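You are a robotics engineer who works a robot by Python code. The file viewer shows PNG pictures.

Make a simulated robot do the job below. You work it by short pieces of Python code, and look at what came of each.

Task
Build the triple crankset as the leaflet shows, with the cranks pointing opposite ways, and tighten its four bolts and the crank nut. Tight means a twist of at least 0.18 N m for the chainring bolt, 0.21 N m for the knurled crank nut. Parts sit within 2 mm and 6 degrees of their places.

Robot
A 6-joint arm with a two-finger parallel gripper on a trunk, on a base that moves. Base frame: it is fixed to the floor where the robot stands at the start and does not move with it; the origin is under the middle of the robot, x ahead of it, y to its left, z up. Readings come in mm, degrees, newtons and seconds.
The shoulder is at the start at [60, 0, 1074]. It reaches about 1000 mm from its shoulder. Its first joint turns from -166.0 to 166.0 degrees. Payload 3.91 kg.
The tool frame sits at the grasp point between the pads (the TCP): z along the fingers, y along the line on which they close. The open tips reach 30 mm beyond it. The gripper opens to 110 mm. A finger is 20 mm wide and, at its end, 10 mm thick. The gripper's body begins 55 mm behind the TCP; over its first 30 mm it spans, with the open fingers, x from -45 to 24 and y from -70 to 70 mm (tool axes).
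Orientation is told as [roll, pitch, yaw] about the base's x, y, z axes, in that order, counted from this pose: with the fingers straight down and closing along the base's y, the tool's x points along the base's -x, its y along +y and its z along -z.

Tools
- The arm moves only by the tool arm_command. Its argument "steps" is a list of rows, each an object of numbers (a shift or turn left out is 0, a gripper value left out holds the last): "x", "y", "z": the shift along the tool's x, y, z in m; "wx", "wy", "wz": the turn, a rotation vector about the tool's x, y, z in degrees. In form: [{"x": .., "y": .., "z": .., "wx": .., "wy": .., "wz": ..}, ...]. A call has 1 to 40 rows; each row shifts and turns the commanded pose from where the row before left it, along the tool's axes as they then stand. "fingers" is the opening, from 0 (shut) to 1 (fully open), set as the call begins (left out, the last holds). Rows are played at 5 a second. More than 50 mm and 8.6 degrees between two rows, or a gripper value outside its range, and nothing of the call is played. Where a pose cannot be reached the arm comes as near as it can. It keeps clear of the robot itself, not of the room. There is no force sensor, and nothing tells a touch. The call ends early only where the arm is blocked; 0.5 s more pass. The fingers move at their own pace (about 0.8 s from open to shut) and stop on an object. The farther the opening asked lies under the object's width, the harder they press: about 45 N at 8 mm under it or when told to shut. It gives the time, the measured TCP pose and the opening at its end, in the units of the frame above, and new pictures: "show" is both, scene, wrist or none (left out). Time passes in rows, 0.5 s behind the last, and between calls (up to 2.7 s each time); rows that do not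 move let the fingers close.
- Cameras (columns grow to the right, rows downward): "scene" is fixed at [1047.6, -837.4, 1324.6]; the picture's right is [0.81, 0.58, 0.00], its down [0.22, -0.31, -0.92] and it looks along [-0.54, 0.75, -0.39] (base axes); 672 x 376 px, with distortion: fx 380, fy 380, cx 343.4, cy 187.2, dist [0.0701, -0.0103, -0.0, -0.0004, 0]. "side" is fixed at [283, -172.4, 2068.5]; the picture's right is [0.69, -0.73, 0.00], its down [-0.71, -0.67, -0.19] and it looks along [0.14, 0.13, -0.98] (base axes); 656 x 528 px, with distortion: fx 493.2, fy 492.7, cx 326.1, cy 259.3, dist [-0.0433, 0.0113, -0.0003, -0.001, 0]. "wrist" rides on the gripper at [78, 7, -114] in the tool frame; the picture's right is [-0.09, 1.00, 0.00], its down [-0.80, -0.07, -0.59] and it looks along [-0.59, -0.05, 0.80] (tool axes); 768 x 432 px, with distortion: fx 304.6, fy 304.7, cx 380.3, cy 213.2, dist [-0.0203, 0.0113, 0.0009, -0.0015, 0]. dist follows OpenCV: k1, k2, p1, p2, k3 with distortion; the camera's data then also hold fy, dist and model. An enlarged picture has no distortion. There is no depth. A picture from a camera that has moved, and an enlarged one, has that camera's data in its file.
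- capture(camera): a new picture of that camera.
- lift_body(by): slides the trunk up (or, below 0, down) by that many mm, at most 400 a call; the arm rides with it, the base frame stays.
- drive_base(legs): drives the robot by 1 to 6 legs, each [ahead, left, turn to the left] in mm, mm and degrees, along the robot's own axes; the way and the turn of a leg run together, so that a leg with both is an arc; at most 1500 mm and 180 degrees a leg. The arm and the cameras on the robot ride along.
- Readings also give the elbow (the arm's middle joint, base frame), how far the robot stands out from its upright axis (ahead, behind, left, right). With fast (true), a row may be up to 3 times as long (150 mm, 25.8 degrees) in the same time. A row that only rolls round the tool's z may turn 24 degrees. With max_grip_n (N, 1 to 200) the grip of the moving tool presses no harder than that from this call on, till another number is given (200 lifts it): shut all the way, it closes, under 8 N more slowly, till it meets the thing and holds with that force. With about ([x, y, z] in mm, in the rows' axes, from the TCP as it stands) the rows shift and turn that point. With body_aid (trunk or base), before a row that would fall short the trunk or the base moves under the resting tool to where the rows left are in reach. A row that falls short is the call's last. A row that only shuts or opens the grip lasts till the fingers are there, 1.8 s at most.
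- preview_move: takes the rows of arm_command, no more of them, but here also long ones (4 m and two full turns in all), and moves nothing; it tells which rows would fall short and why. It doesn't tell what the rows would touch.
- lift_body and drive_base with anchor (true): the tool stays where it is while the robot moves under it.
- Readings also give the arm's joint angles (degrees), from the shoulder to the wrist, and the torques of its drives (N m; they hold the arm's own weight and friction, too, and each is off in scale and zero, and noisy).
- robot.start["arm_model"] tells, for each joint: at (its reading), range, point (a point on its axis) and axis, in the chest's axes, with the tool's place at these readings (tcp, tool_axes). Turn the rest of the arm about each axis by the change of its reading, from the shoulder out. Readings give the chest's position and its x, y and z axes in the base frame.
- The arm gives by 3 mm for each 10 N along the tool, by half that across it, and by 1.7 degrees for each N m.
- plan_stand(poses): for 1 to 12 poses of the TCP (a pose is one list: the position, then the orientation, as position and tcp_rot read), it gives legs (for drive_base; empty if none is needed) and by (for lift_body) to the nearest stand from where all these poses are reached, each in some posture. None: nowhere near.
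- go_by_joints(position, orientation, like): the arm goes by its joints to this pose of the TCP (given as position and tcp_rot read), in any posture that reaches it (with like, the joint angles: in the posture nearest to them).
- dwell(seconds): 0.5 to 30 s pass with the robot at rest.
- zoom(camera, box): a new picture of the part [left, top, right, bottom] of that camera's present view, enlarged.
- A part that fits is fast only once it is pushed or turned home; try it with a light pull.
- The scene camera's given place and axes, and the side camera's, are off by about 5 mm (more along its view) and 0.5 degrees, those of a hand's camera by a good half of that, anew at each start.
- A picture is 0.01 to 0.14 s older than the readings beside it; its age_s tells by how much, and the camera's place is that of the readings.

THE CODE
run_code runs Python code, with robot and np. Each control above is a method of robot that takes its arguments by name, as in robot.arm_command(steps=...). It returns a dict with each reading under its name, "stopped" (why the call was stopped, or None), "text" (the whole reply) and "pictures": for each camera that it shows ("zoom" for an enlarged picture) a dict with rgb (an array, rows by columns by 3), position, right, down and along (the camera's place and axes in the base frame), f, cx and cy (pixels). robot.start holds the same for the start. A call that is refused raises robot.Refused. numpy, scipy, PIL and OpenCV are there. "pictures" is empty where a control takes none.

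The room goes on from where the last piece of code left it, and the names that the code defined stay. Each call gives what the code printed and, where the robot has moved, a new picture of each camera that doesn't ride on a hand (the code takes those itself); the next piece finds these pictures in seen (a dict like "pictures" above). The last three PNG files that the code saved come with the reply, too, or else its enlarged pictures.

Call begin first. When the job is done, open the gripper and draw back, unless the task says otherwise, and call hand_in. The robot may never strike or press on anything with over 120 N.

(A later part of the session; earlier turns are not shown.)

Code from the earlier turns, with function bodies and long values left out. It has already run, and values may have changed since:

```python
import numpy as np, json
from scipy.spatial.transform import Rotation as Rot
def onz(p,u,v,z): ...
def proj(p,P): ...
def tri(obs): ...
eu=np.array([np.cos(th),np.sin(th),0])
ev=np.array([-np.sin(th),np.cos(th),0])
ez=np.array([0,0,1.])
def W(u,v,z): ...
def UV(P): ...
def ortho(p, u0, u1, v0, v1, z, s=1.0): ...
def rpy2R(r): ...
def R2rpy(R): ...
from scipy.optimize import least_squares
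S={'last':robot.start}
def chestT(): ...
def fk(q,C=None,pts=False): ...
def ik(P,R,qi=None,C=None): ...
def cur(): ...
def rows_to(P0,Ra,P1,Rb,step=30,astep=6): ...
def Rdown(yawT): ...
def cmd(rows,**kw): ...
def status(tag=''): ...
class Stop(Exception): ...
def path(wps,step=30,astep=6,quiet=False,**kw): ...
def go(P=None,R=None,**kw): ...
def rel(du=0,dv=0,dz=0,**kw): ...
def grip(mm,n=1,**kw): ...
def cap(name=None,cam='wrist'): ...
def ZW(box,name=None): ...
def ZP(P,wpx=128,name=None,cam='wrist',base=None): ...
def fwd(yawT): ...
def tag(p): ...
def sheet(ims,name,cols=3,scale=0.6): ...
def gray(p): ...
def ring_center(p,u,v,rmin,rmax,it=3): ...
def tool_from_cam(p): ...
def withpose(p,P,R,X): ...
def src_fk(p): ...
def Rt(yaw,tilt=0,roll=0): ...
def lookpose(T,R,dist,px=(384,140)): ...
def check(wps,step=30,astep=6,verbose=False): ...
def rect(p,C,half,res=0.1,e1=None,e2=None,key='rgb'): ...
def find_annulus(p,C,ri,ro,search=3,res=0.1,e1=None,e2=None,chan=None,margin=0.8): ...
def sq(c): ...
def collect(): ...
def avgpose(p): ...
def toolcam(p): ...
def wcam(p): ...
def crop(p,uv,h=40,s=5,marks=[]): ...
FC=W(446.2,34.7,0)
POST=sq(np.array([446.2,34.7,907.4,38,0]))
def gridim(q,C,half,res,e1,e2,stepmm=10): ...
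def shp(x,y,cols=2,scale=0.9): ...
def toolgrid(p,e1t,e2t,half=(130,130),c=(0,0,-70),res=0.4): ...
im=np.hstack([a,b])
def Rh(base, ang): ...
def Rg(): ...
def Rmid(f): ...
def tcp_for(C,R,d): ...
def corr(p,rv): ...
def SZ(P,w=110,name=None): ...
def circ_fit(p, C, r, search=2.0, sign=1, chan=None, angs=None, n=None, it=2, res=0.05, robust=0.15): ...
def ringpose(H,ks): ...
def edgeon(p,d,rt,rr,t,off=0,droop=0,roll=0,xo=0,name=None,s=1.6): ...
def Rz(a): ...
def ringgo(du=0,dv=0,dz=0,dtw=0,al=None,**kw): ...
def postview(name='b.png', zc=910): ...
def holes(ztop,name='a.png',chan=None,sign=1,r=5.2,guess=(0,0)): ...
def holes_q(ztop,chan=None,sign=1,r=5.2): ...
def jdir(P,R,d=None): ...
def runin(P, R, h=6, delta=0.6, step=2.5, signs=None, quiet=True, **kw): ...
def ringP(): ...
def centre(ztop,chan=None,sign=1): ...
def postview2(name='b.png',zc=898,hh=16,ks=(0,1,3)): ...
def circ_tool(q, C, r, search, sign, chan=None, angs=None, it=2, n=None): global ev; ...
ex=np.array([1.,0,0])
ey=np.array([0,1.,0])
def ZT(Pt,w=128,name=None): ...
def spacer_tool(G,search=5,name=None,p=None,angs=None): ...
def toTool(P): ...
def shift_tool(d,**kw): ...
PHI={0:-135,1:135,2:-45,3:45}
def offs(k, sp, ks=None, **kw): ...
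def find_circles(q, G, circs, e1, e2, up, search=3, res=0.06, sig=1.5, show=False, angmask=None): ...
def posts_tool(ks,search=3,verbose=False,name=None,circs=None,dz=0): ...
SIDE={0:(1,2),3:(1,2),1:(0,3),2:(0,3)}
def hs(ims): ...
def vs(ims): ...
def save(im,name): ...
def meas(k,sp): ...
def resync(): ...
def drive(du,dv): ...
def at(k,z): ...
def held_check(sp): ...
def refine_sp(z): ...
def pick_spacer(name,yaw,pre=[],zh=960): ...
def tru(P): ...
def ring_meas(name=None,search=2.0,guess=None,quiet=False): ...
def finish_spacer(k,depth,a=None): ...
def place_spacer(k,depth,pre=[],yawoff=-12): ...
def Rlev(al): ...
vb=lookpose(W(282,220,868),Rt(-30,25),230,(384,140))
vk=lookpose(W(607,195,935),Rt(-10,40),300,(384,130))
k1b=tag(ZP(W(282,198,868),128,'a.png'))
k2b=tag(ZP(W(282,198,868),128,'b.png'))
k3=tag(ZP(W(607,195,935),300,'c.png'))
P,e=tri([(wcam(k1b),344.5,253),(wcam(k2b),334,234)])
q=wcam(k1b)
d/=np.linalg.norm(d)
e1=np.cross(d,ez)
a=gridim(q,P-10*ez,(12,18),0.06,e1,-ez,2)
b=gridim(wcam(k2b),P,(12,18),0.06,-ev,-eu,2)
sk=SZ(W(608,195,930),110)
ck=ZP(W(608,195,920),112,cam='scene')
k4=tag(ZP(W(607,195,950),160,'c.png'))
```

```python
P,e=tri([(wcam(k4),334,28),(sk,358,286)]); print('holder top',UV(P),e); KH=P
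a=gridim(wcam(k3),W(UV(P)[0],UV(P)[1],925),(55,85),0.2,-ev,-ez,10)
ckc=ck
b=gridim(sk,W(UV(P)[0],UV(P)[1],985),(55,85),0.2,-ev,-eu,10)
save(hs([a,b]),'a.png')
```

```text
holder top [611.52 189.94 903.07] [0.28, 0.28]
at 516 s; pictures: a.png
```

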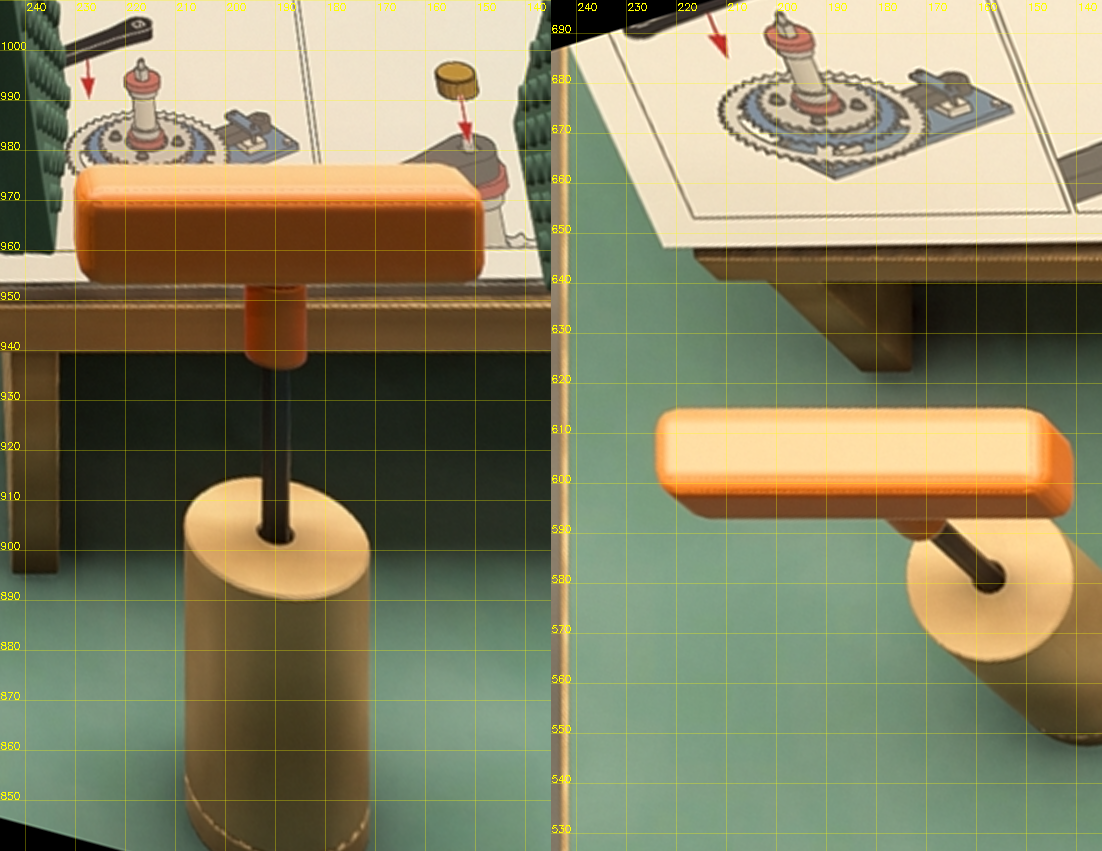

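```python
BOLTC=[(3.2,0,1),(4.7,-0.35,1),(7.6,-6.4,0.8)]
def bolt_tool(G,search=4,show=False):
    p=ZT(G); q=toolcam(p); P,R=avgpose(p); up=R.T@ez
    r=find_circles(q,np.array(G,float),BOLTC,ex,ey,np.array([0,0,-1.]),search=search,show=True); S['bim']=r[3]; S['bp']=p
    return r[0],r[2]
def worldz_in_tool(z,xy=(0,0)):
    P,R=avgpose(cap()); return (z-P[2]-R[2,0]*xy[0]-R[2,1]*xy[1])/R[2,2]
def pick_bolt(v,yaw=0,pre=[]):
    grip(26,max_grip_n=25); B=W(280.7,v,872.6)
    path(pre+[(B+70*ez,Rt(yaw))],astep=8,quiet=True)
    P,R=avgpose(cap()); C,cf=bolt_tool(R.T@(B-P),5); print('far',C,round(cf,2),UV(P+R@C))
    shift_tool([C[0],C[1],C[2]-36],step=12,quiet=True)
    for i in range(6):
        z=worldz_in_tool(872.6); C,cf=bolt_tool(np.array([0,0,z]),3.5); print('near',C,round(cf,2)); assert cf>1.3
        if abs(C[0])<1 and abs(C[1])<0.7 and 24.6<z<25.8: break
        shift_tool([C[0]*0.7,C[1]*0.7,(z-25.2)*0.95],step=4,quiet=True)
    grip(0,n=5); C,cf=bolt_tool(np.array([0,0,z]),2); print('gripped',C,round(cf,2))
    rel(dz=5,step=2,quiet=True); rel(dz=25,step=6,quiet=True); C,cf=bolt_tool(np.array([0,0,z]),2); print('held',C,round(cf,2),S['last']['finger_gap'])
    S['bh']=C; return C
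pick_bolt(154.6,pre=[(W(400,200,1060),Rt(0,10)),(W(300,160,1020),Rt(0))])
save(hs([S['bp']['rgb'],S['bim']]),'a.png')
p=ZP(S['P']-38*ez,112,cam='scene'); P,R=avgpose(cap())
a=gridim(p,P-38*ez,(20,22),0.08,eu,-ez,2); save((255*(a/255.)**0.7).astype(np.uint8),'b.png'); print(UV(P))
```

```text
gap 26.0
far [ 0.86 -0.66 70.17] 2.23 [280.24 154.17 872.6 ]
near [ 0.49  0.71 36.44] 2.44
near [ 1.1  -0.12 25.13] 2.37
near [ 0.51 -0.   24.67] 2.27
gap 7.7
gripped [ 0.11  0.24 24.67] 2.2
held [ 0.1   0.25 24.67] 2.18 7.7
[280.64 154.18 927.3 ]
at 527 s; pictures: scene, side, a.png, b.png
```

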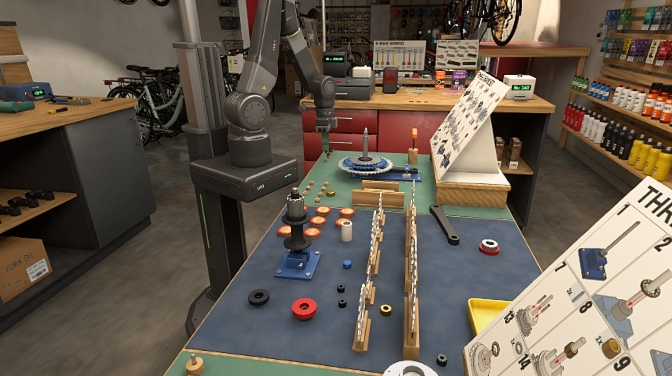

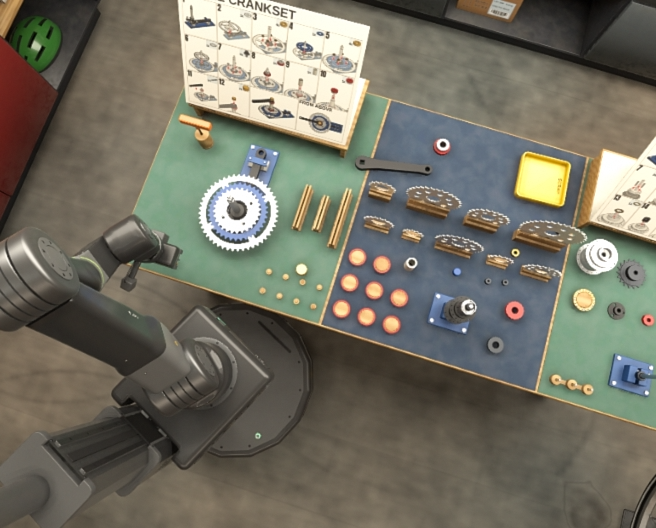

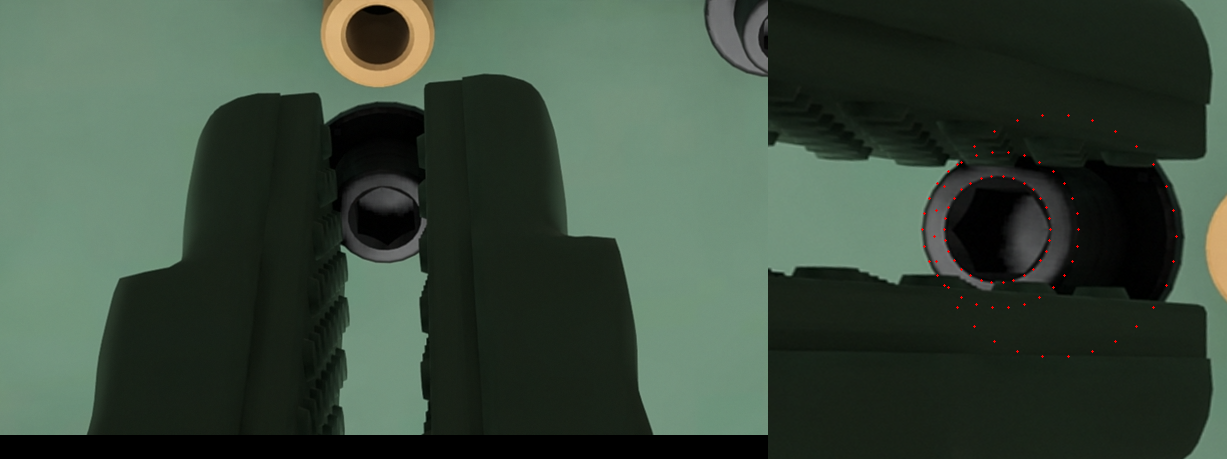

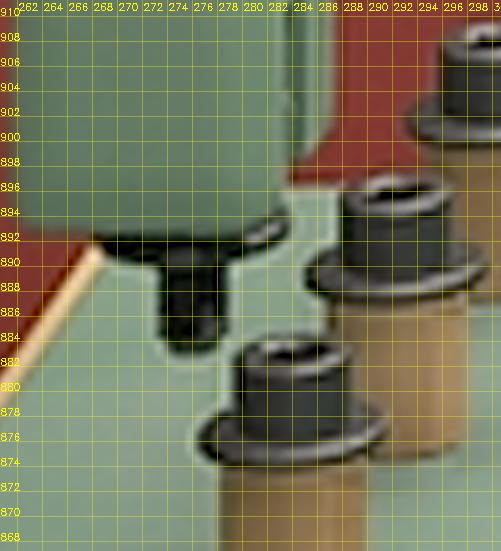

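```python
POSTC2=[(3.1,-0.45,1.0),(3.55,0,1.0),(4.55,0,0.7)]
FEAT={k:(POSTC2,np.zeros(3)) for k in range(4)}
def posts_tool(ks,search=3,verbose=False,name=None):
    b=tag(cap()); P,R=avgpose(b); up=R.T@ez; e1=R.T@(-ev); e2=R.T@(-eu); O=[];ims=[]
    for k in ks:
        circs,dd=FEAT[k]; G=R.T@(POST[k]+dd-P); p=ZT(G); q=toolcam(p); C,sc,cf,im=find_circles(q,G,circs,e1,e2,up,search=search,show=True)
        ims.append(im)
        if verbose: print('  post',k,round(sc,2),round(cf,2),C-G)
        if cf>1.2: O.append((k,q,proj(q,C)[0]))
    S['postims']=ims; S['O']=O
    if name: save(hs(ims),name)
    c0=FC+907.4*ez
    def mp(x,Q): return R.T@(Rot.from_rotvec(ez*x[3]).as_matrix()@(Q-c0)+c0+x[:3]-P)
    def f(x): return np.r_[np.concatenate([(proj(q,mp(x,POST[k]+FEAT[k][1]))[0]-uv)/12 for k,q,uv in O]),x[:3]*0.03,x[3]*12]
    s=least_squares(f,np.zeros(4))
    if verbose: print('  fit',UV(s.x[:3]),np.degrees(s.x[3]).round(2),'res',np.abs(s.fun[:-4]).max().round(3),len(O))
    S['fit']=(s.x,np.abs(s.fun[:-4]).max(),len(O))
    return (lambda Q: mp(s.x,np.array(Q,float))),up
TIP=16.6
k=3; sp=S['bh']+np.array([0,-0.1,TIP])
path([(W(300,160,1080),None),(at(k,1085),Rt(PHI[k]-12))],astep=8,quiet=True); rel(dz=-100,step=20)
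lat,h=offs(k,sp,ks=(1,2,3),verbose=True,search=4); print(lat,h)
go(S['P']+S['R']@lat-(h-3.5)*ez,step=12,quiet=True)
for it in range(7):
    lat,h=meas(k,sp); print(' align',lat[:2],round(h,2),S['fit'][1:])
    if np.linalg.norm(lat)<0.4 and h<2.4: break
    shift_tool(lat*0.6+np.array([0,0,(h-1.6)*0.8]),quiet=True)
save(hs([ZT([0,0,32])['rgb']]+S['postims']),'a.png'); ZP(at(k,915),112,'b.png',cam='scene');
```

```text
uvz [475.68  60.72 983.5 ] err [ 2.61 -0.85 -1.5 ] rerr [-0.11 -0.19  0.1 ] gap 7.7 q [-44.6  32.1  99.3  -0.2  48.5 -14.3] t 532.0
  post 1 2.34 1.97 [ 0.08 -0.34  0.  ]
  post 2 4.24 2.26 [ 0.12  0.1  -0.  ]
  post 3 3.62 2.05 [ 0.21 -0.13 -0.  ]
  fit [ 0.22 -0.09 -0.97] 0.03 res 0.044 3
[ 1.66  1.62 -0.01] 35.512509193991114
 align [-0.12  0.15] 4.21 (np.float64(0.001458288331273631), 2)
 align [ 0.11 -0.24] 2.44 (np.float64(0.0012816882078017973), 2)
 align [-0.99 -0.13] 1.89 (np.float64(0.001218285191233311), 2)
 align [0.07 0.02] 2.26 (np.float64(0.0024298979969709458), 2)
at 535 s; pictures: scene, side, a.png, b.png
```

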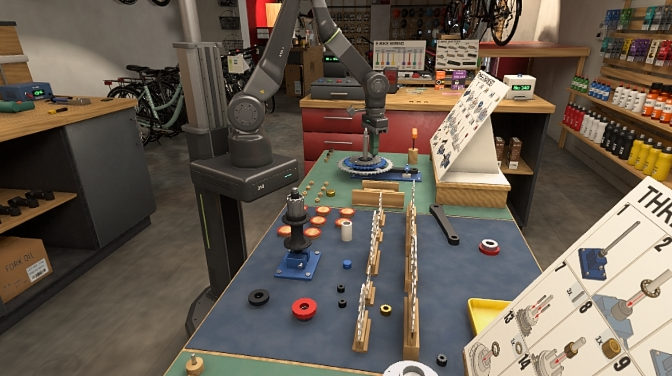

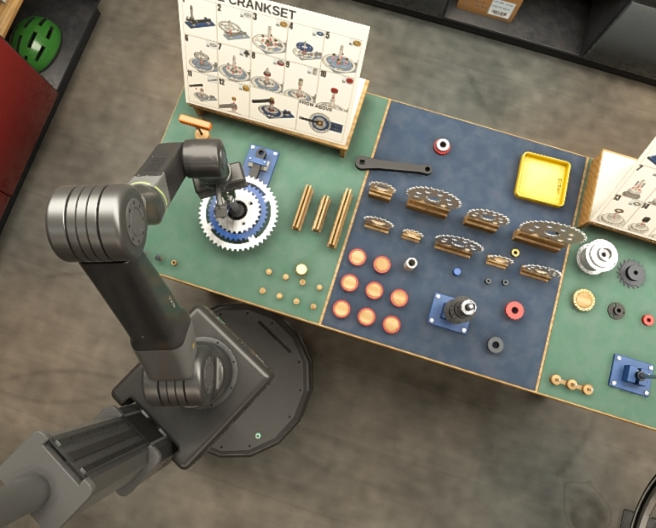

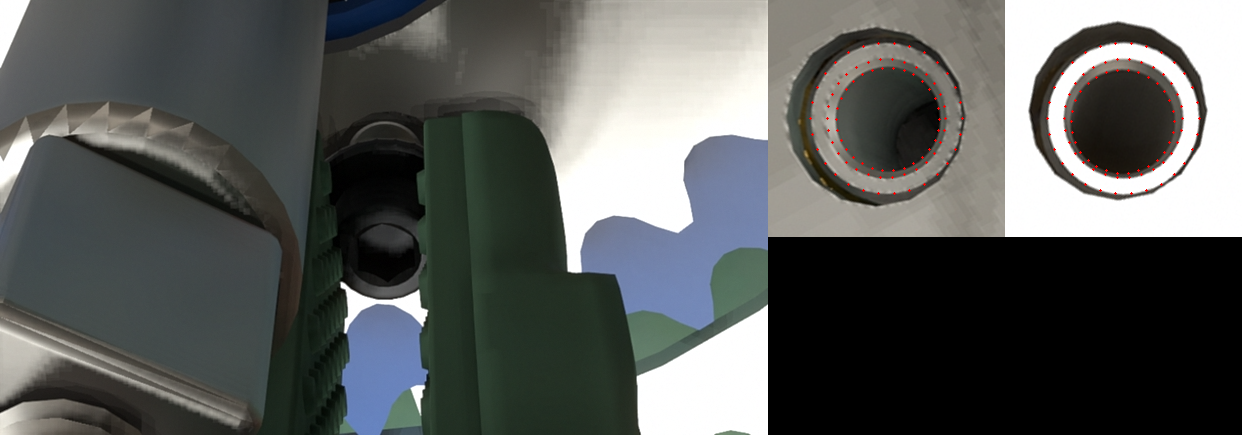

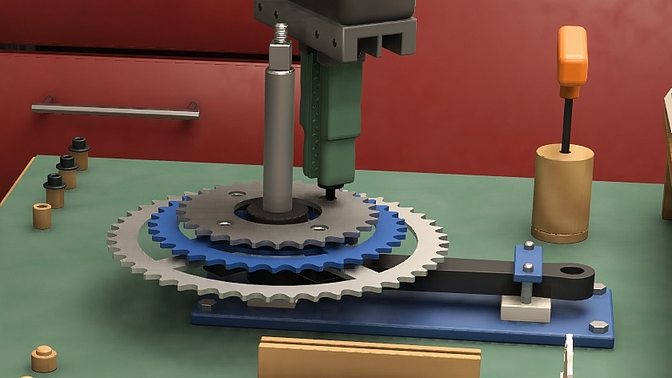

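```python
def tq(): return np.array(S['last']['joint torques'])[[1,3,5,6]]
print(tq())
for i in range(6):
    shift_tool([0,0,1.5],quiet=True); lat,h=meas(k,sp); C,cf=bolt_tool(S['bh'],1.5); print(i,lat[:2],round(h,2),tq(),'slip',(C-S['bh'])[:2])
    if i==0: h0=h
    if h>h0-1.5*i+2.0: break
save(hs([ZT([0,0,32])['rgb'],ZP(at(k,915),112,cam='scene')['rgb']]),'a.png')
```

```text
[-16.9   -5.77  -0.06   0.15]
0 [-0.53 -0.46] 0.16 [-17.15  -6.16  -0.27   0.16] slip [-0.06 -0.01]
1 [-0.72 -0.32] -0.87 [-17.    -5.81  -0.3    0.06] slip [0.52 0.02]
2 [-0.88  0.03] -2.22 [-16.44  -5.65  -0.16   0.04] slip [0.68 0.01]
3 [-0.88  0.03] -2.24 [-14.74  -5.    -0.4    0.05] slip [0.68 0.03]
at 537 s; pictures: scene, side, a.png
```

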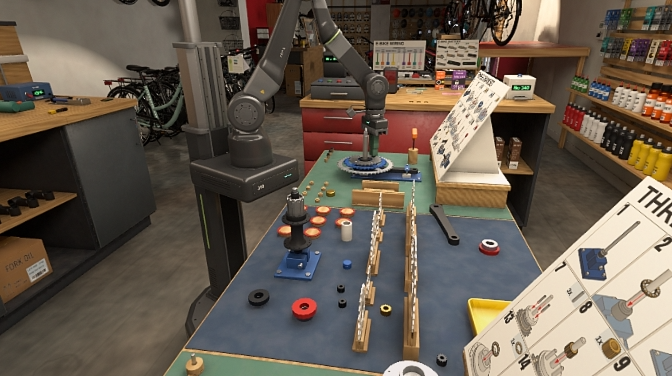

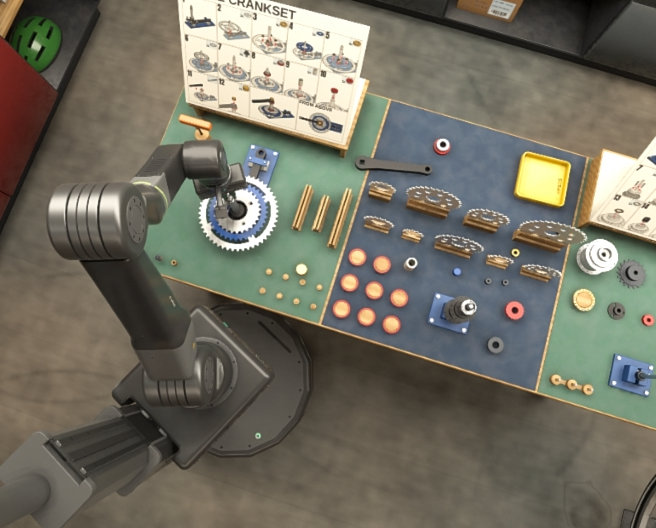

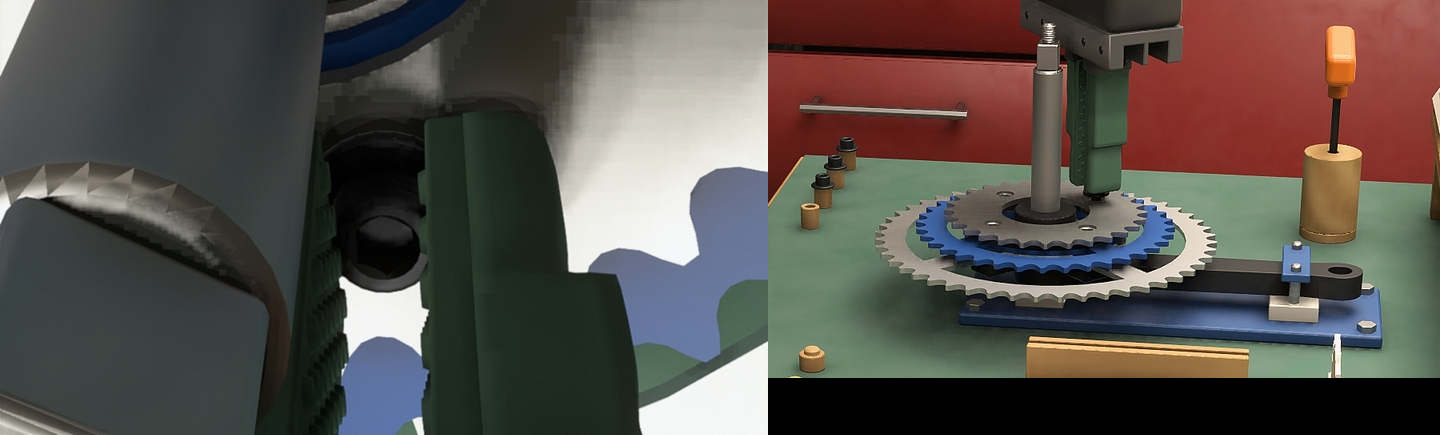

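```python
def gam(im,g=0.5): return (255*(im/255.)**g).astype(np.uint8)
p=ZT([0,0,30]); q=toolcam(p); a=gam(gridim(q,np.array([2,0,24.67]),(10,14),0.045,ey,-ex,2),0.45)
c=ZP(at(k,915),112,cam='scene'); b=gam(gridim(c,at(k,912),(22,18),0.06,eu,-ez,2),0.6)
save(hs([a,b]),'a.png')
```

```text
at 537 s; pictures: a.png
```

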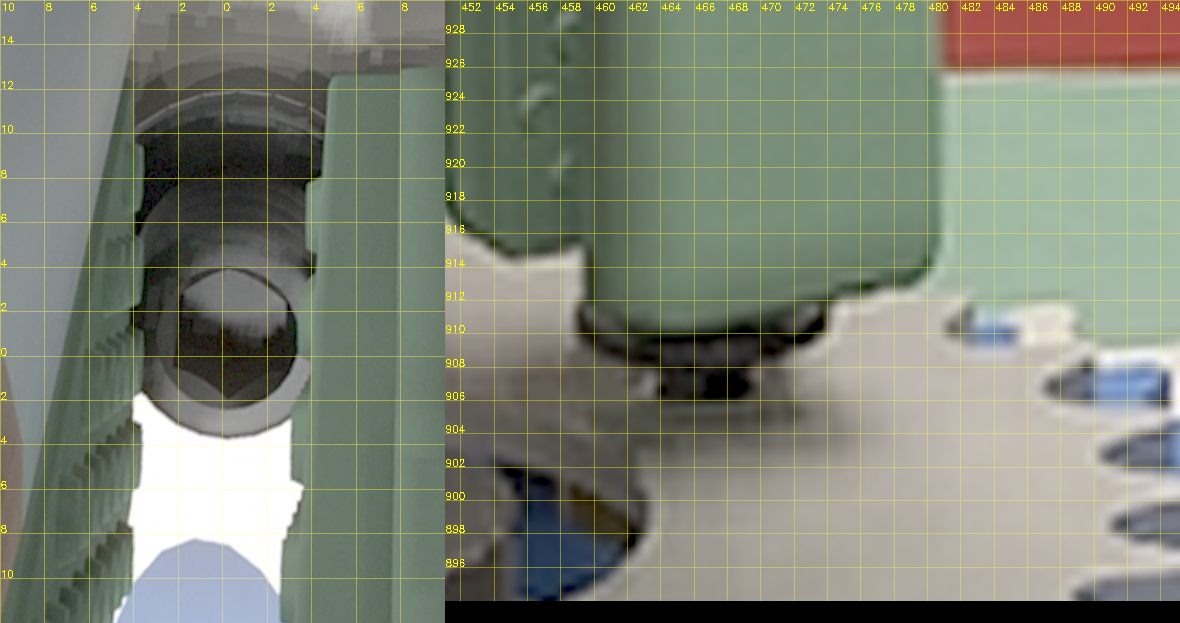

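```python
def bstate(tag=''):
    lat,h=meas(k,sp); C,cf=bolt_tool(S['bh'],1.5); print(tag,'lat',lat[:2],'h',round(h,2),'tq',tq(),'slip',(C-S['bh'])[:2],round(cf,2)); return lat,h,C-S['bh']
shift_tool([-0.5,0,-1.5],quiet=True); lat,h,sl=bstate()
for i in range(4):
    shift_tool([lat[0]*0.7,lat[1]*0.7,0.0],quiet=True); lat,h,sl=bstate()
    if np.linalg.norm(lat)<0.25: break
for i in range(3):
    shift_tool([lat[0]*0.5,lat[1]*0.5,1.0],quiet=True); lat,h,sl=bstate('push')
    if tq()[0]>-15: break
p=ZT([0,0,30]); q=toolcam(p); a=gam(gridim(q,np.array([2,0,24.67]),(10,14),0.045,ey,-ex,2),0.45)
c=ZP(at(k,915),112,cam='scene'); b=gam(gridim(c,at(k,912),(22,18),0.06,eu,-ez,2),0.6)
save(hs([a,b]),'a.png')
```

```text
lat [-0.89  0.03] h -2.23 tq [-16.97  -7.09  -0.77   0.05] slip [0.69 0.01] 2.14
 lat [-0.9   0.03] h -2.22 tq [-16.69  -6.7   -0.73   0.09] slip [0.69 0.01] 2.1
 lat [-0.88  0.05] h -2.42 tq [-17.1   -8.01  -1.26   0.06] slip [0.69 0.01] 2.08
 lat [-0.9   0.04] h -2.38 tq [-16.84  -7.93  -1.13   0.08] slip [0.7  0.02] 2.08
 lat [-0.91  0.04] h -2.36 tq [-19.41  -8.48  -1.23   0.13] slip [0.7  0.01] 2.1
push lat [-0.93  0.03] h -2.27 tq [-16.97  -9.09  -1.79   0.09] slip [0.71 0.01] 2.1
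push lat [-0.95  0.02] h -2.25 tq [-15.77  -8.5   -1.83   0.11] slip [0.71 0.02] 2.08
push lat [-0.93  0.03] h -2.26 tq [-15.1   -9.06  -2.24   0.06] slip [0.71 0.01] 2.05
at 540 s; pictures: scene, side, a.png
```

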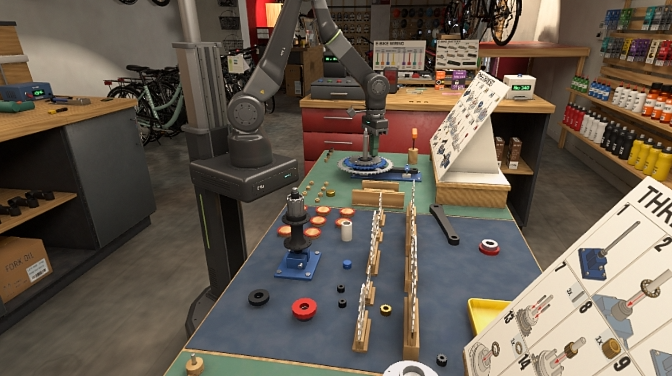

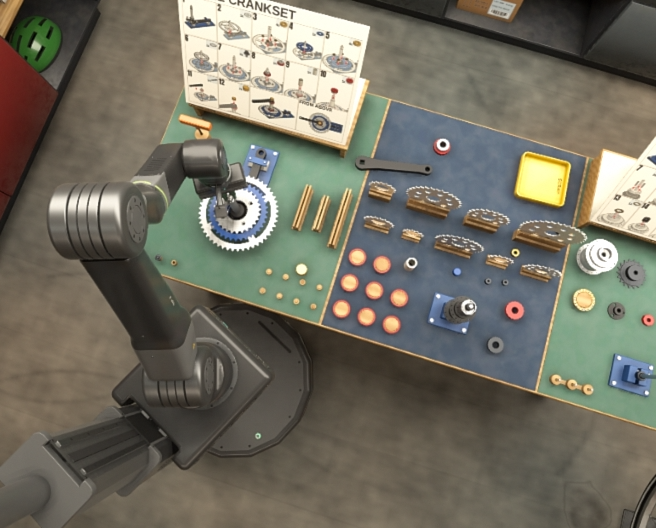

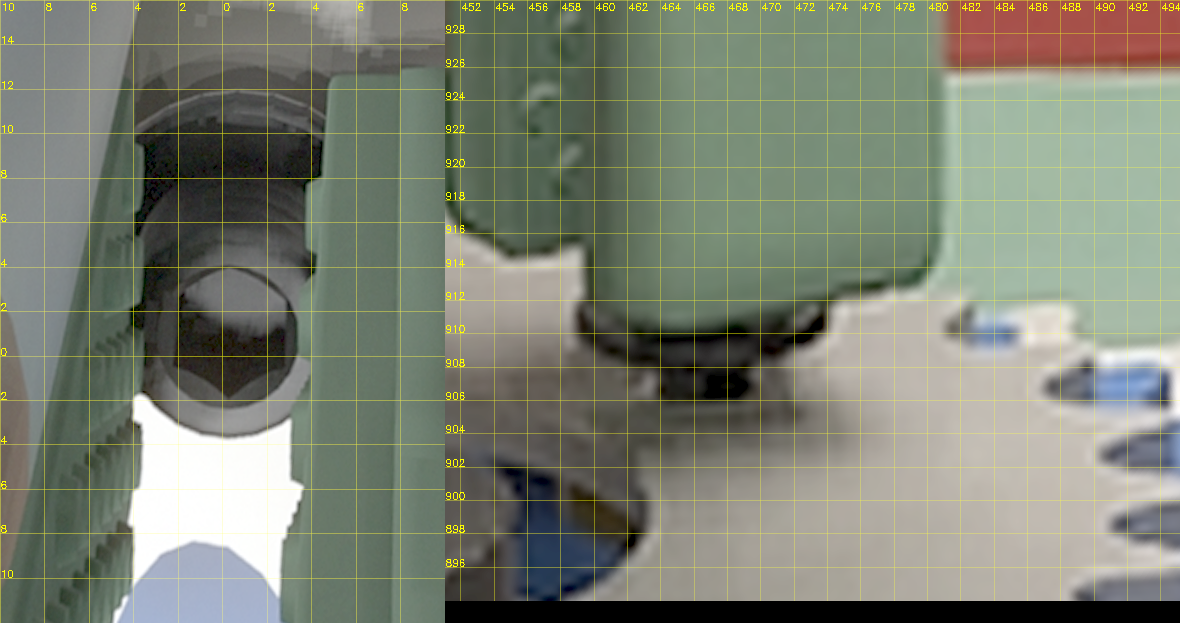

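```python
P,R=avgpose(cap()); print(R.T@(S['P']-P))
shift_tool([4.0,0,-2.8],step=1.5,quiet=True); lat,h,sl=bstate('unload')
shift_tool([1.0,0,0],quiet=True); lat,h,sl=bstate('+x')
for i in range(2):
    shift_tool([0,0,-1.2],quiet=True); lat,h,sl=bstate('pull')
P,R=avgpose(cap()); print(R.T@(S['P']-P))
```

```text
[-3.75  1.25  2.63]
unload lat [-0.83  0.03] h -2.38 tq [-17.14  -5.38  -0.35   0.09] slip [0.75 0.01] 2.12
+x lat [-0.81  0.04] h -2.29 tq [-16.7   -3.92   0.29   0.11] slip [0.75 0.02] 2.1
pull lat [-0.78  0.04] h -2.32 tq [-18.27  -4.56   0.38   0.06] slip [0.74 0.02] 2.16
pull lat [-0.78  0.04] h -2.32 tq [-19.39  -5.06   0.43   0.11] slip [0.75 0.02] 2.05
[ 0.23  1.58 -2.55]
at 542 s; pictures: scene, side, 1138_zoom.png, 1139_zoom.png, 1140_zoom.png
```

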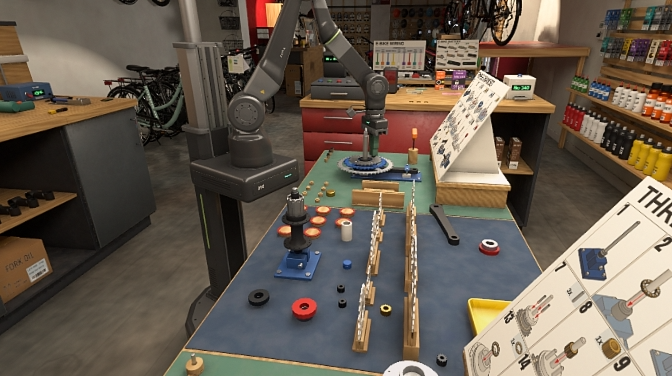

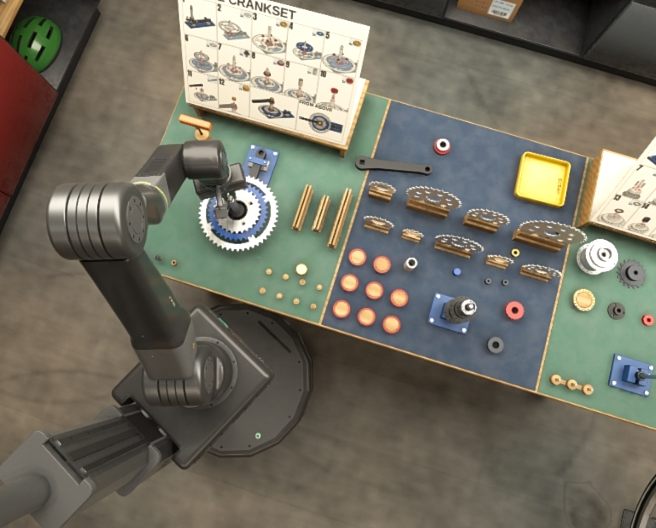

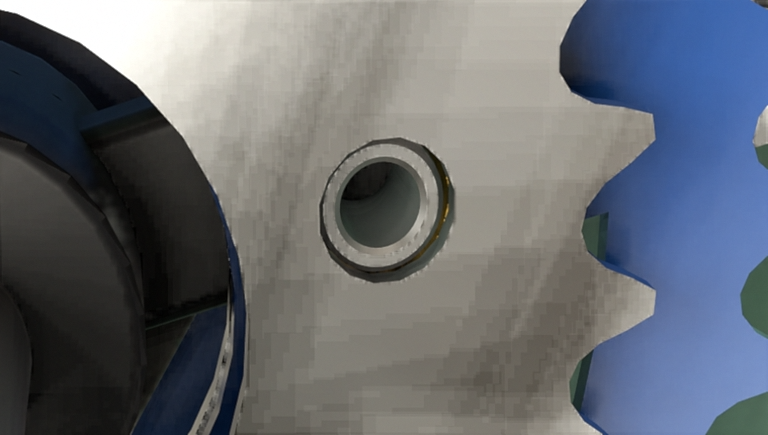

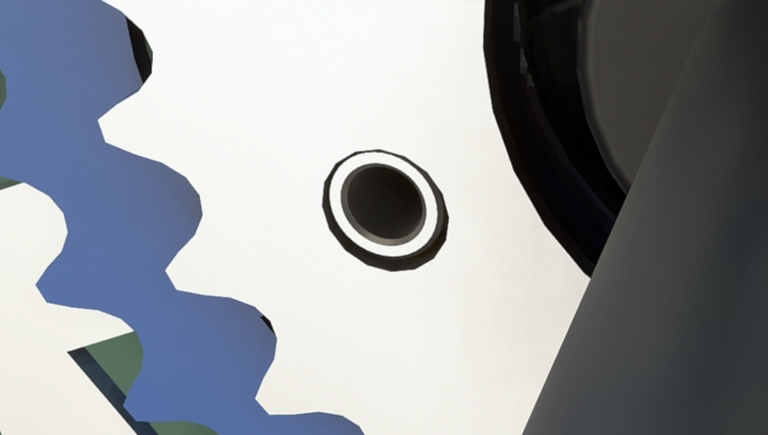

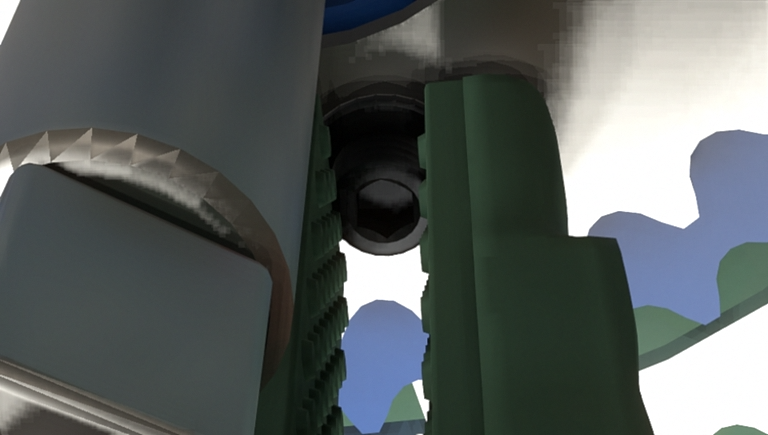

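```python
shift_tool([-0.5,-1,2.4],quiet=True); grip(22); rel(dz=25,step=8)
def bolt_height(k,z0=921,search=5):
    # height of the head's top, taking the bolt to stand on the post's axis; references: the other posts
    mp,up=posts_tool(SIDE[k]); G=mp(at(k,z0)); p=ZT(G); q=toolcam(p); e1=np.cross(ey,up); e1/=np.linalg.norm(e1); e2=np.cross(up,e1)
    C,sc,cf,im=find_circles(q,G,BOLTC,e1,e2,up,search=search,show=True); S['bim']=im; S['bp']=p
    o=q['position']; d=C-o; A=np.stack([d,-up],1); t=np.linalg.lstsq(A,G-o,rcond=None)[0]
    return z0+t[1],np.linalg.norm(A@t-(G-o)),cf
print(bolt_height(3)); a=hs([gam(S['bp']['rgb'],0.7),gam(S['bim'],0.7)])
c=ZP(at(k,915),112,cam='scene'); b=gam(gridim(c,at(k,912),(35,14),0.06,eu,-ez,2),0.6)
save(vs([a,b]),'a.png')
```

```text
gap 21.8
 uvz [472.45  62.31 970.7 ] err [0.71 0.84 0.41] rerr [-0.31 -0.08  0.  ] gap 21.8 q [-44.8  33.3 100.3  -0.4  46.3 -13.8] t 544.4
(np.float64(919.0419324865618), np.float64(0.040860595915142704), 2.378558874130249)
at 544 s; pictures: scene, side, a.png
```

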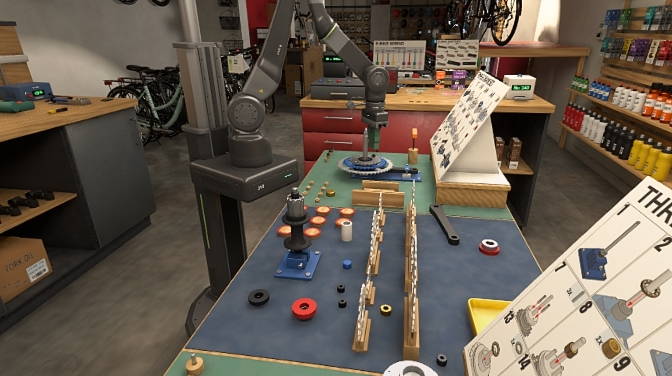

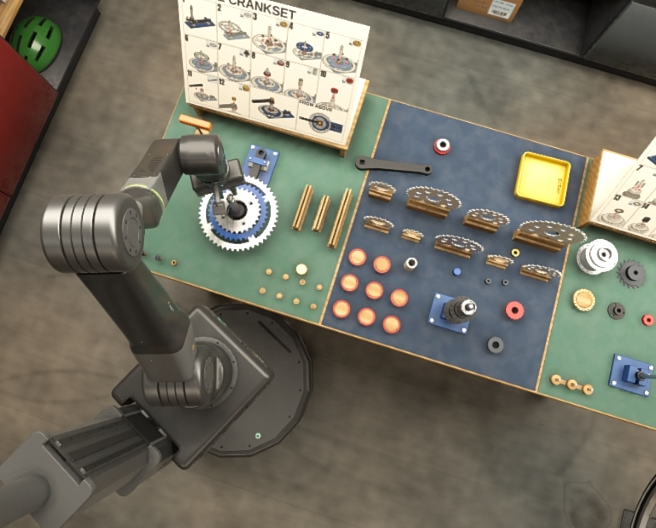

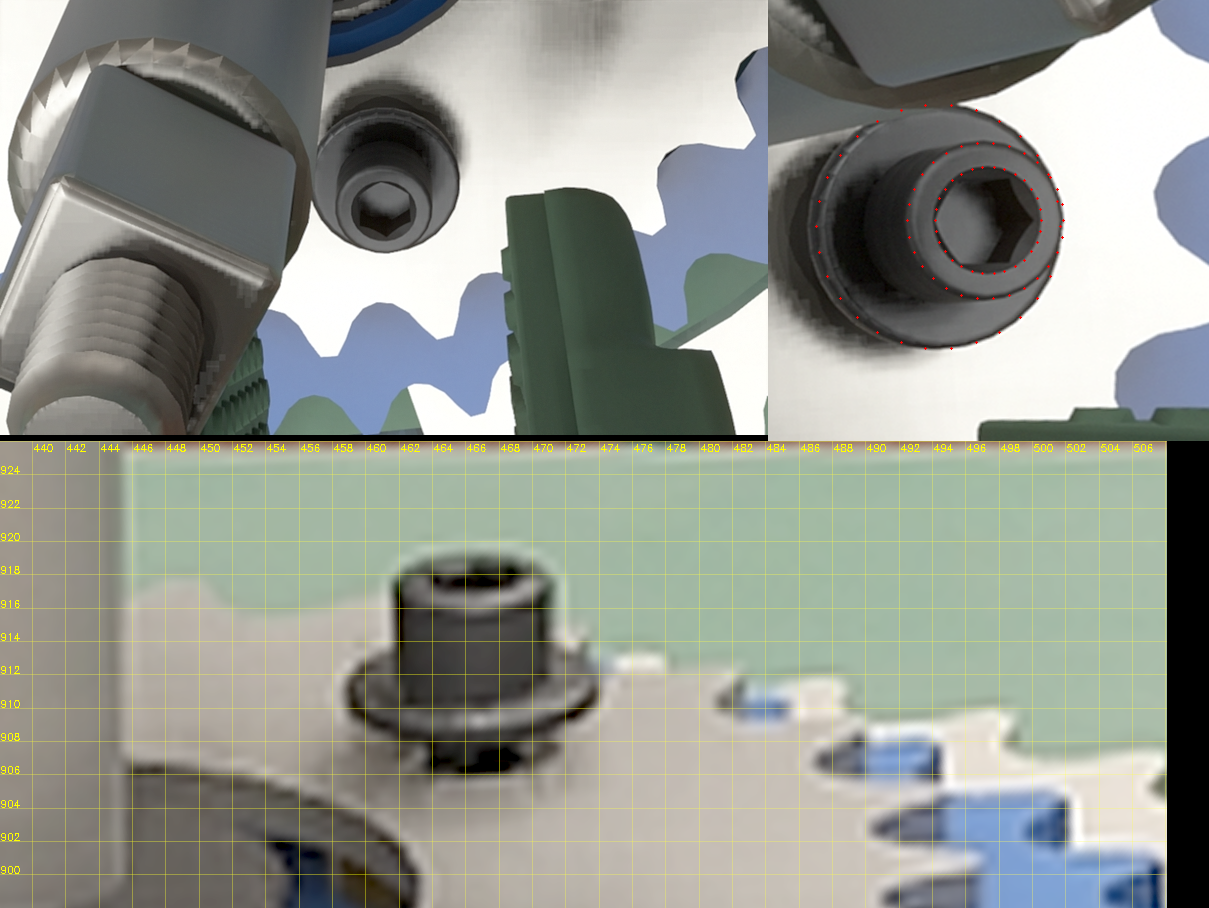

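```python
BZ={3:919.04}
def place_bolt(k_,pre):
    global k,sp
    k=k_; sp=S['bh']+np.array([0,-0.1,TIP])
    path(pre+[(at(k,1085),Rt(PHI[k]-12))],astep=8,quiet=True); rel(dz=-100,step=20,quiet=True)
    lat,h=offs(k,sp,ks=SIDE[k]+(k,),search=4); print('hover',lat,round(h,1),S['fit'][1:]); assert S['fit'][2]==3 and S['fit'][1]<0.2
    go(S['P']+S['R']@lat-(h-3.5)*ez,step=12,quiet=True)
    for it in range(8):
        lat,h=meas(k,sp); print(' align',lat[:2],round(h,2)); assert S['fit'][2]==2
        if np.linalg.norm(lat)<0.4 and h<2.2: break
        shift_tool(lat*0.6+np.array([0,0,(h-1.3)*0.8]),quiet=True)
    shift_tool([lat[0]*0.5,lat[1]*0.5,h+2.8],step=1.2,quiet=True); lat,h1,sl=bstate('in')
    shift_tool([0,0,1.2],quiet=True); lat,h2,sl=bstate('push')
    shift_tool([0,0,-3.6],step=1.5,quiet=True); lat,h3,sl=bstate('pull')
    if not(h3<-1.0 and h3-h2<0.5): save(gam(S['bp']['rgb']),'a.png'); raise Stop('not caught')
    shift_tool([0,0,2.2],quiet=True); grip(22); rel(dz=25,step=8,quiet=True)
    z,e,cf=bolt_height(k,919.5); print('head top',round(z,2),round(e,2),round(cf,2)); BZ[k]=z; im=gam(S['bim'],0.7)
    rel(dz=1085-S['P'][2],step=25,quiet=True); return im
rel(dz=1085-S['P'][2],step=25,quiet=True)
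pick_bolt(196.4,pre=[(W(300,190,1060),Rt(0))])
im=place_bolt(0,[(W(300,190,1085),None),(W(380,80,1090),Rt(-75))]); save(im,'a.png')
```

```text
gap 25.9
far [ 0.3  -0.1  69.88] 2.26 [280.8  196.04 872.6 ]
near [ 1.78 -1.24 35.18] 2.61
near [-0.33  0.22 25.86] 2.4
near [-0.12  0.43 25.45] 2.4
gap 7.9
gripped [-0.63  0.2  25.45] 2.14
held [-0.63  0.2  25.45] 2.15 7.9
hover [-0.64 -1.35 -0.01] 35.1 (np.float64(0.034864994159695094), 3)
 align [-0.43  0.43] 4.8
 align [ 0.45 -0.34] 1.43
 align [0.54 0.  ] 2.02
 align [0.66 0.31] 1.51
 align [0.55 0.51] 1.12
 align [0.53 0.53] 1.12
 align [-0.23  0.43] 0.64
 align [ 0.1  -0.11] 1.02
in lat [-0.89 -0.02] h -3.07 tq [-16.    -4.83  -0.08   0.15] slip [ 0.19 -0.03] 1.45
push lat [-0.89  0.01] h -3.09 tq [-13.57  -4.6   -0.15   0.08] slip [ 0.18 -0.03] 1.5
pull lat [-0.14 -0.54] h -0.53 tq [-15.02  -5.31  -0.11   0.06] slip [ 0.18 -0.02] 1.44
Traceback (most recent call last):
  File "code95", line 21, in <module>
    im=place_bolt(0,[(W(300,190,1085),None),(W(380,80,1090),Rt(-75))]); save(im,'a.png')
  File "code95", line 15, in place_bolt
    if not(h3<-1.0 and h3-h2<0.5): save(gam(S['bp']['rgb']),'a.png'); raise Stop('not caught')
                                                                      ^^^^^^^^^^^^^^^^^^^^^^^^
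Stop: not caught
at 572 s; pictures: scene, side, a.png
```

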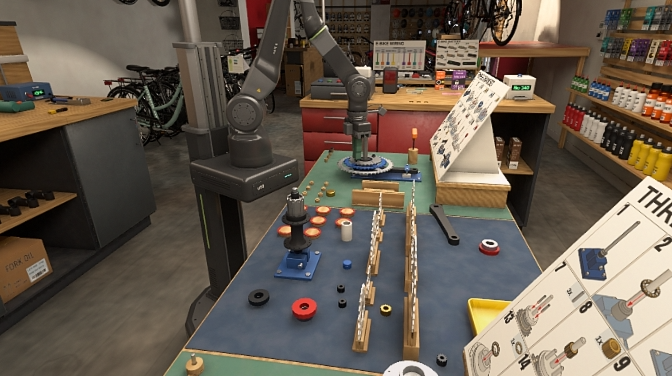

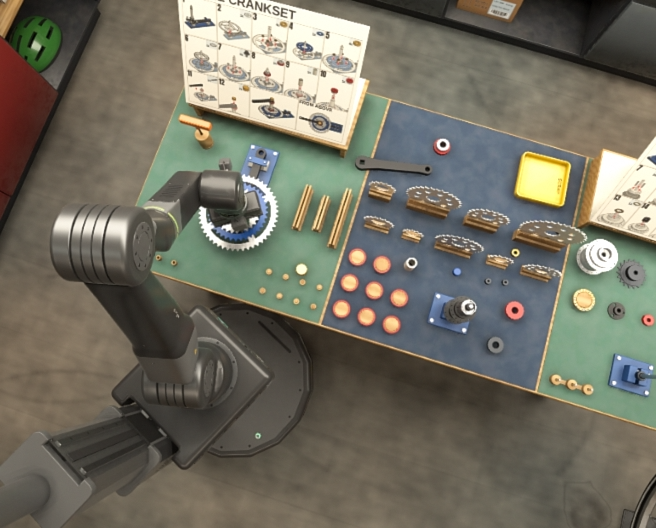

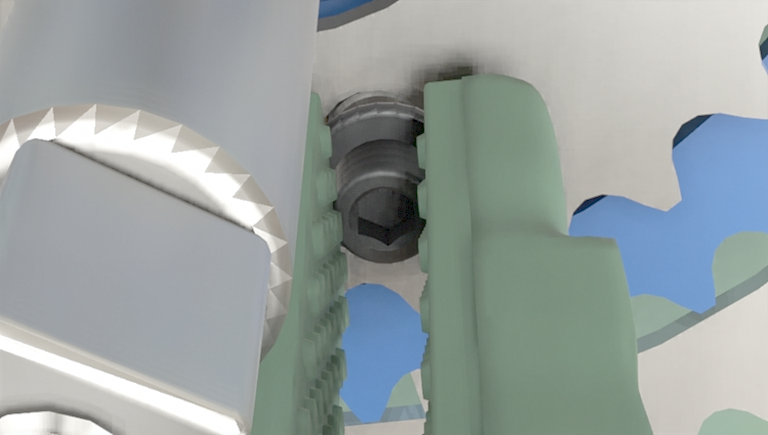

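```python
BTOP=871.2
S['bh']=S['bh']+np.array([-0.88+0.0,-0.0,1.6]); sp=S['bh']+np.array([0,-0.2,TIP])
lat,h=meas(k,sp); print(lat,h)
shift_tool([lat[0]*0.7,lat[1]*0.7,h+5.0+0.8],step=1.2,quiet=True); lat,h,sl=bstate('in')
grip(22); rel(dz=25,step=8,quiet=True)
z,e,cf=bolt_height(k,919.5); print('head top',round(z,2),round(e,2),round(cf,2)); BZ[k]=z; im0=gam(S['bim'],0.7)
rel(dz=1085-S['P'][2],step=25,quiet=True)
def pick_bolt(v,yaw=0,pre=[]):
    grip(26,max_grip_n=25); B=W(280.0,v,BTOP)
    path(pre+[(B+70*ez,Rt(yaw))],astep=8,quiet=True)
    P,R=avgpose(cap()); C,cf=bolt_tool(R.T@(B-P),5); print('far',C,round(cf,2),UV(P+R@C))
    shift_tool([C[0],C[1],C[2]-36],step=12,quiet=True)
    for i in range(6):
        z=worldz_in_tool(BTOP); C,cf=bolt_tool(np.array([0,0,z]),3.5); print('near',C,round(cf,2)); assert cf>1.3
        if abs(C[0])<1 and abs(C[1])<0.6 and 25.0<z<26.3: break
        shift_tool([C[0]*0.7,C[1]*0.7,(z-25.6)*0.95],step=4,quiet=True)
    grip(0,n=5)
    rel(dz=5,step=2,quiet=True); rel(dz=25,step=6,quiet=True); C,cf=bolt_tool(np.array([0,0,z]),2); print('held',C,round(cf,2),S['last']['finger_gap'])
    S['bh']=C; return C
def place_bolt(k_,pre):
    global k,sp
    k=k_; sp=S['bh']+np.array([0,-0.15,TIP])
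    path(pre+[(at(k,1085),Rt(PHI[k]-12))],astep=8,quiet=True); rel(dz=-100,step=20,quiet=True)
    lat,h=offs(k,sp,ks=SIDE[k]+(k,),search=4); print('hover',lat,round(h,1),S['fit'][1:]); assert S['fit'][2]==3 and S['fit'][1]<0.25
    go(S['P']+S['R']@lat-(h-3.5)*ez,step=12,quiet=True)
    for it in range(8):
        lat,h=meas(k,sp); print(' align',lat[:2],round(h,2)); assert S['fit'][2]==2
        if np.linalg.norm(lat)<0.4 and h<2.2: break
        shift_tool(lat*0.6+np.array([0,0,(h-1.3)*0.8]),quiet=True)
    shift_tool([lat[0]*0.5,lat[1]*0.5,h+2.5],step=1.2,quiet=True); lat,h,sl=bstate('in')
    if h>-1.2: save(gam(S['bp']['rgb']),'a.png'); raise Stop('not in')
    shift_tool([lat[0]*0.5,lat[1]*0.5,h+5.6],step=1.2,quiet=True); lat,h,sl=bstate('down')
    if h>-3.5: save(gam(S['bp']['rgb']),'a.png'); raise Stop('not down')
    grip(22); rel(dz=25,step=8,quiet=True)
    z,e,cf=bolt_height(k,919.5); print('head top',round(z,2),round(e,2),round(cf,2)); BZ[k]=z; im=gam(S['bim'],0.7)
    rel(dz=1085-S['P'][2],step=25,quiet=True); return im
for j in (0,3): FEAT[j]=(BOLTC,(BZ[j]-907.4)*ez)
pick_bolt(238.2,pre=[(W(380,80,1090),Rt(-75)),(W(300,230,1060),Rt(0))])
im1=place_bolt(1,[(W(300,230,1085),None),(W(380,120,1090),Rt(70))]); save(hs([im0,im1]),'a.png')
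```

```text
[ 0.74 -0.44  0.  ] -2.1537203419919693
in lat [-0.29  0.04] h -4.64 tq [-14.78  -4.29  -0.24   0.16] slip [ 0.19 -0.19] 1.65
gap 21.5
head top 918.73 0.29 1.92
gap 25.6
far [-0.65 -0.88 69.96] 2.37 [280.55 237.33 871.21]
near [-0.89  0.87 35.95] 2.25
near [ 0.12  0.38 25.72] 2.24
gap 8.0
held [-0.12  0.14 25.72] 2.09 8.0
hover [-0.94 -0.44 -0.  ] 35.9 (np.float64(0.10847111364925392), 3)
 align [ 0.16 -0.13] 3.91
 align [0.22 0.61] 2.42
 align [-0.69 -0.15] 1.54
 align [ 0.7  -0.92] 0.46
 align [ 0.55 -0.12] 1.29
 align [0.42 0.56] 1.05
 align [-1.03 -0.13] 1.5
 align [ 0.07 -0.01] 1.55
in lat [-0.14  0.18] h -2.87 tq [-16.    -5.15  -0.23   0.18] slip [ 0.07 -0.01] 1.82
down lat [-0.27 -0.14] h -3.71 tq [-13.41  -5.7   -0.71   0.09] slip [0.57 0.  ] 1.9
gap 21.8
head top 918.85 0.22 1.57
at 607 s; pictures: scene, side, a.png
```

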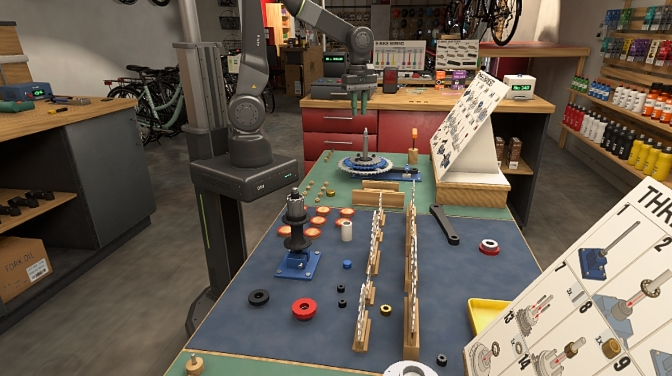

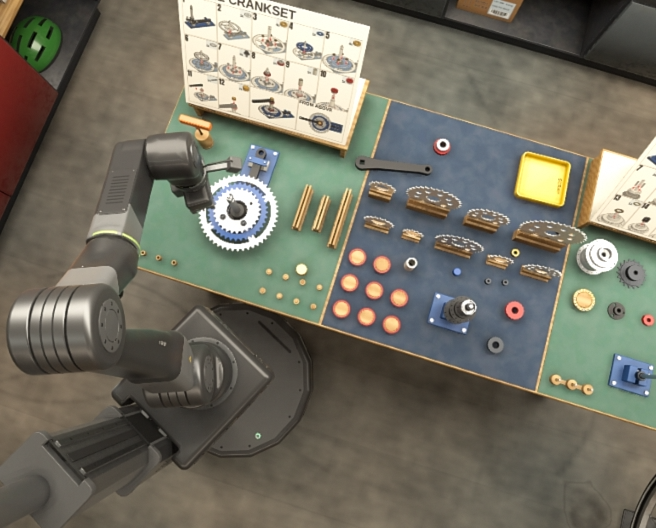

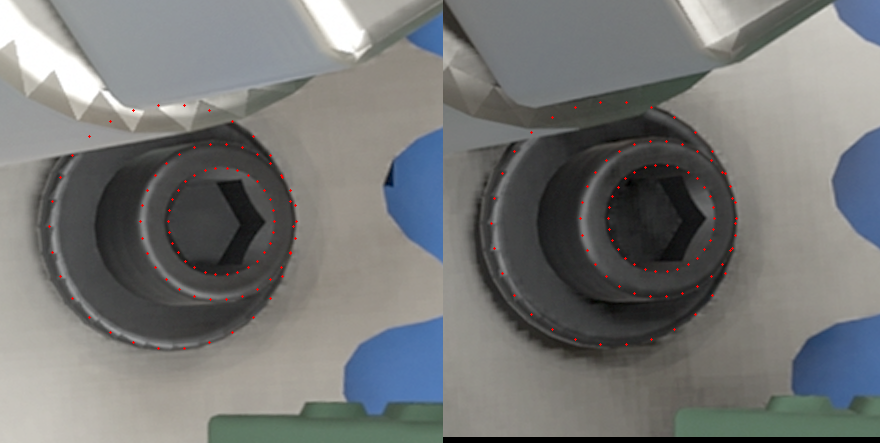

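```python
pick_bolt(279.3,pre=[(W(380,120,1090),Rt(70)),(W(300,270,1060),Rt(0))])
im1=place_bolt(2,[(W(300,270,1085),None)]); save(im1,'a.png'); print(BZ)
```

```text
gap 25.6
far [-2.21  2.07 69.99] 2.31 [280.74 279.24 871.2 ]
near [ 1.57 -0.71 35.13] 2.33
near [ 0.28 -0.98 26.16] 2.33
near [ 0.87  0.11 25.53] 2.37
gap 7.9
held [ 0.33  0.2  25.53] 2.23 7.9
hover [ 0.85 -0.32 -0.  ] 37.1 (np.float64(0.10754563735866422), 3)
 align [ 0.05 -0.26] 4.88
 align [-0.47 -0.24] 1.31
 align [0.19 0.16] 0.77
in lat [-0.51  0.05] h -2.89 tq [-15.92  -5.01  -0.17   0.17] slip [ 0.46 -0.02] 2.13
down lat [-0.52  0.01] h -2.88 tq [-13.3   -4.01  -0.25   0.12] slip [ 0.46 -0.04] 2.24
Traceback (most recent call last):
  File "code97", line 2, in <module>
    im1=place_bolt(2,[(W(300,270,1085),None)]); save(im1,'a.png'); print(BZ)
  File "code96", line 33, in place_bolt
    if h>-3.5: save(gam(S['bp']['rgb']),'a.png'); raise Stop('not down')
                                                  ^^^^^^^^^^^^^^^^^^^^^^
Stop: not down
at 630 s; pictures: scene, side, a.png
```

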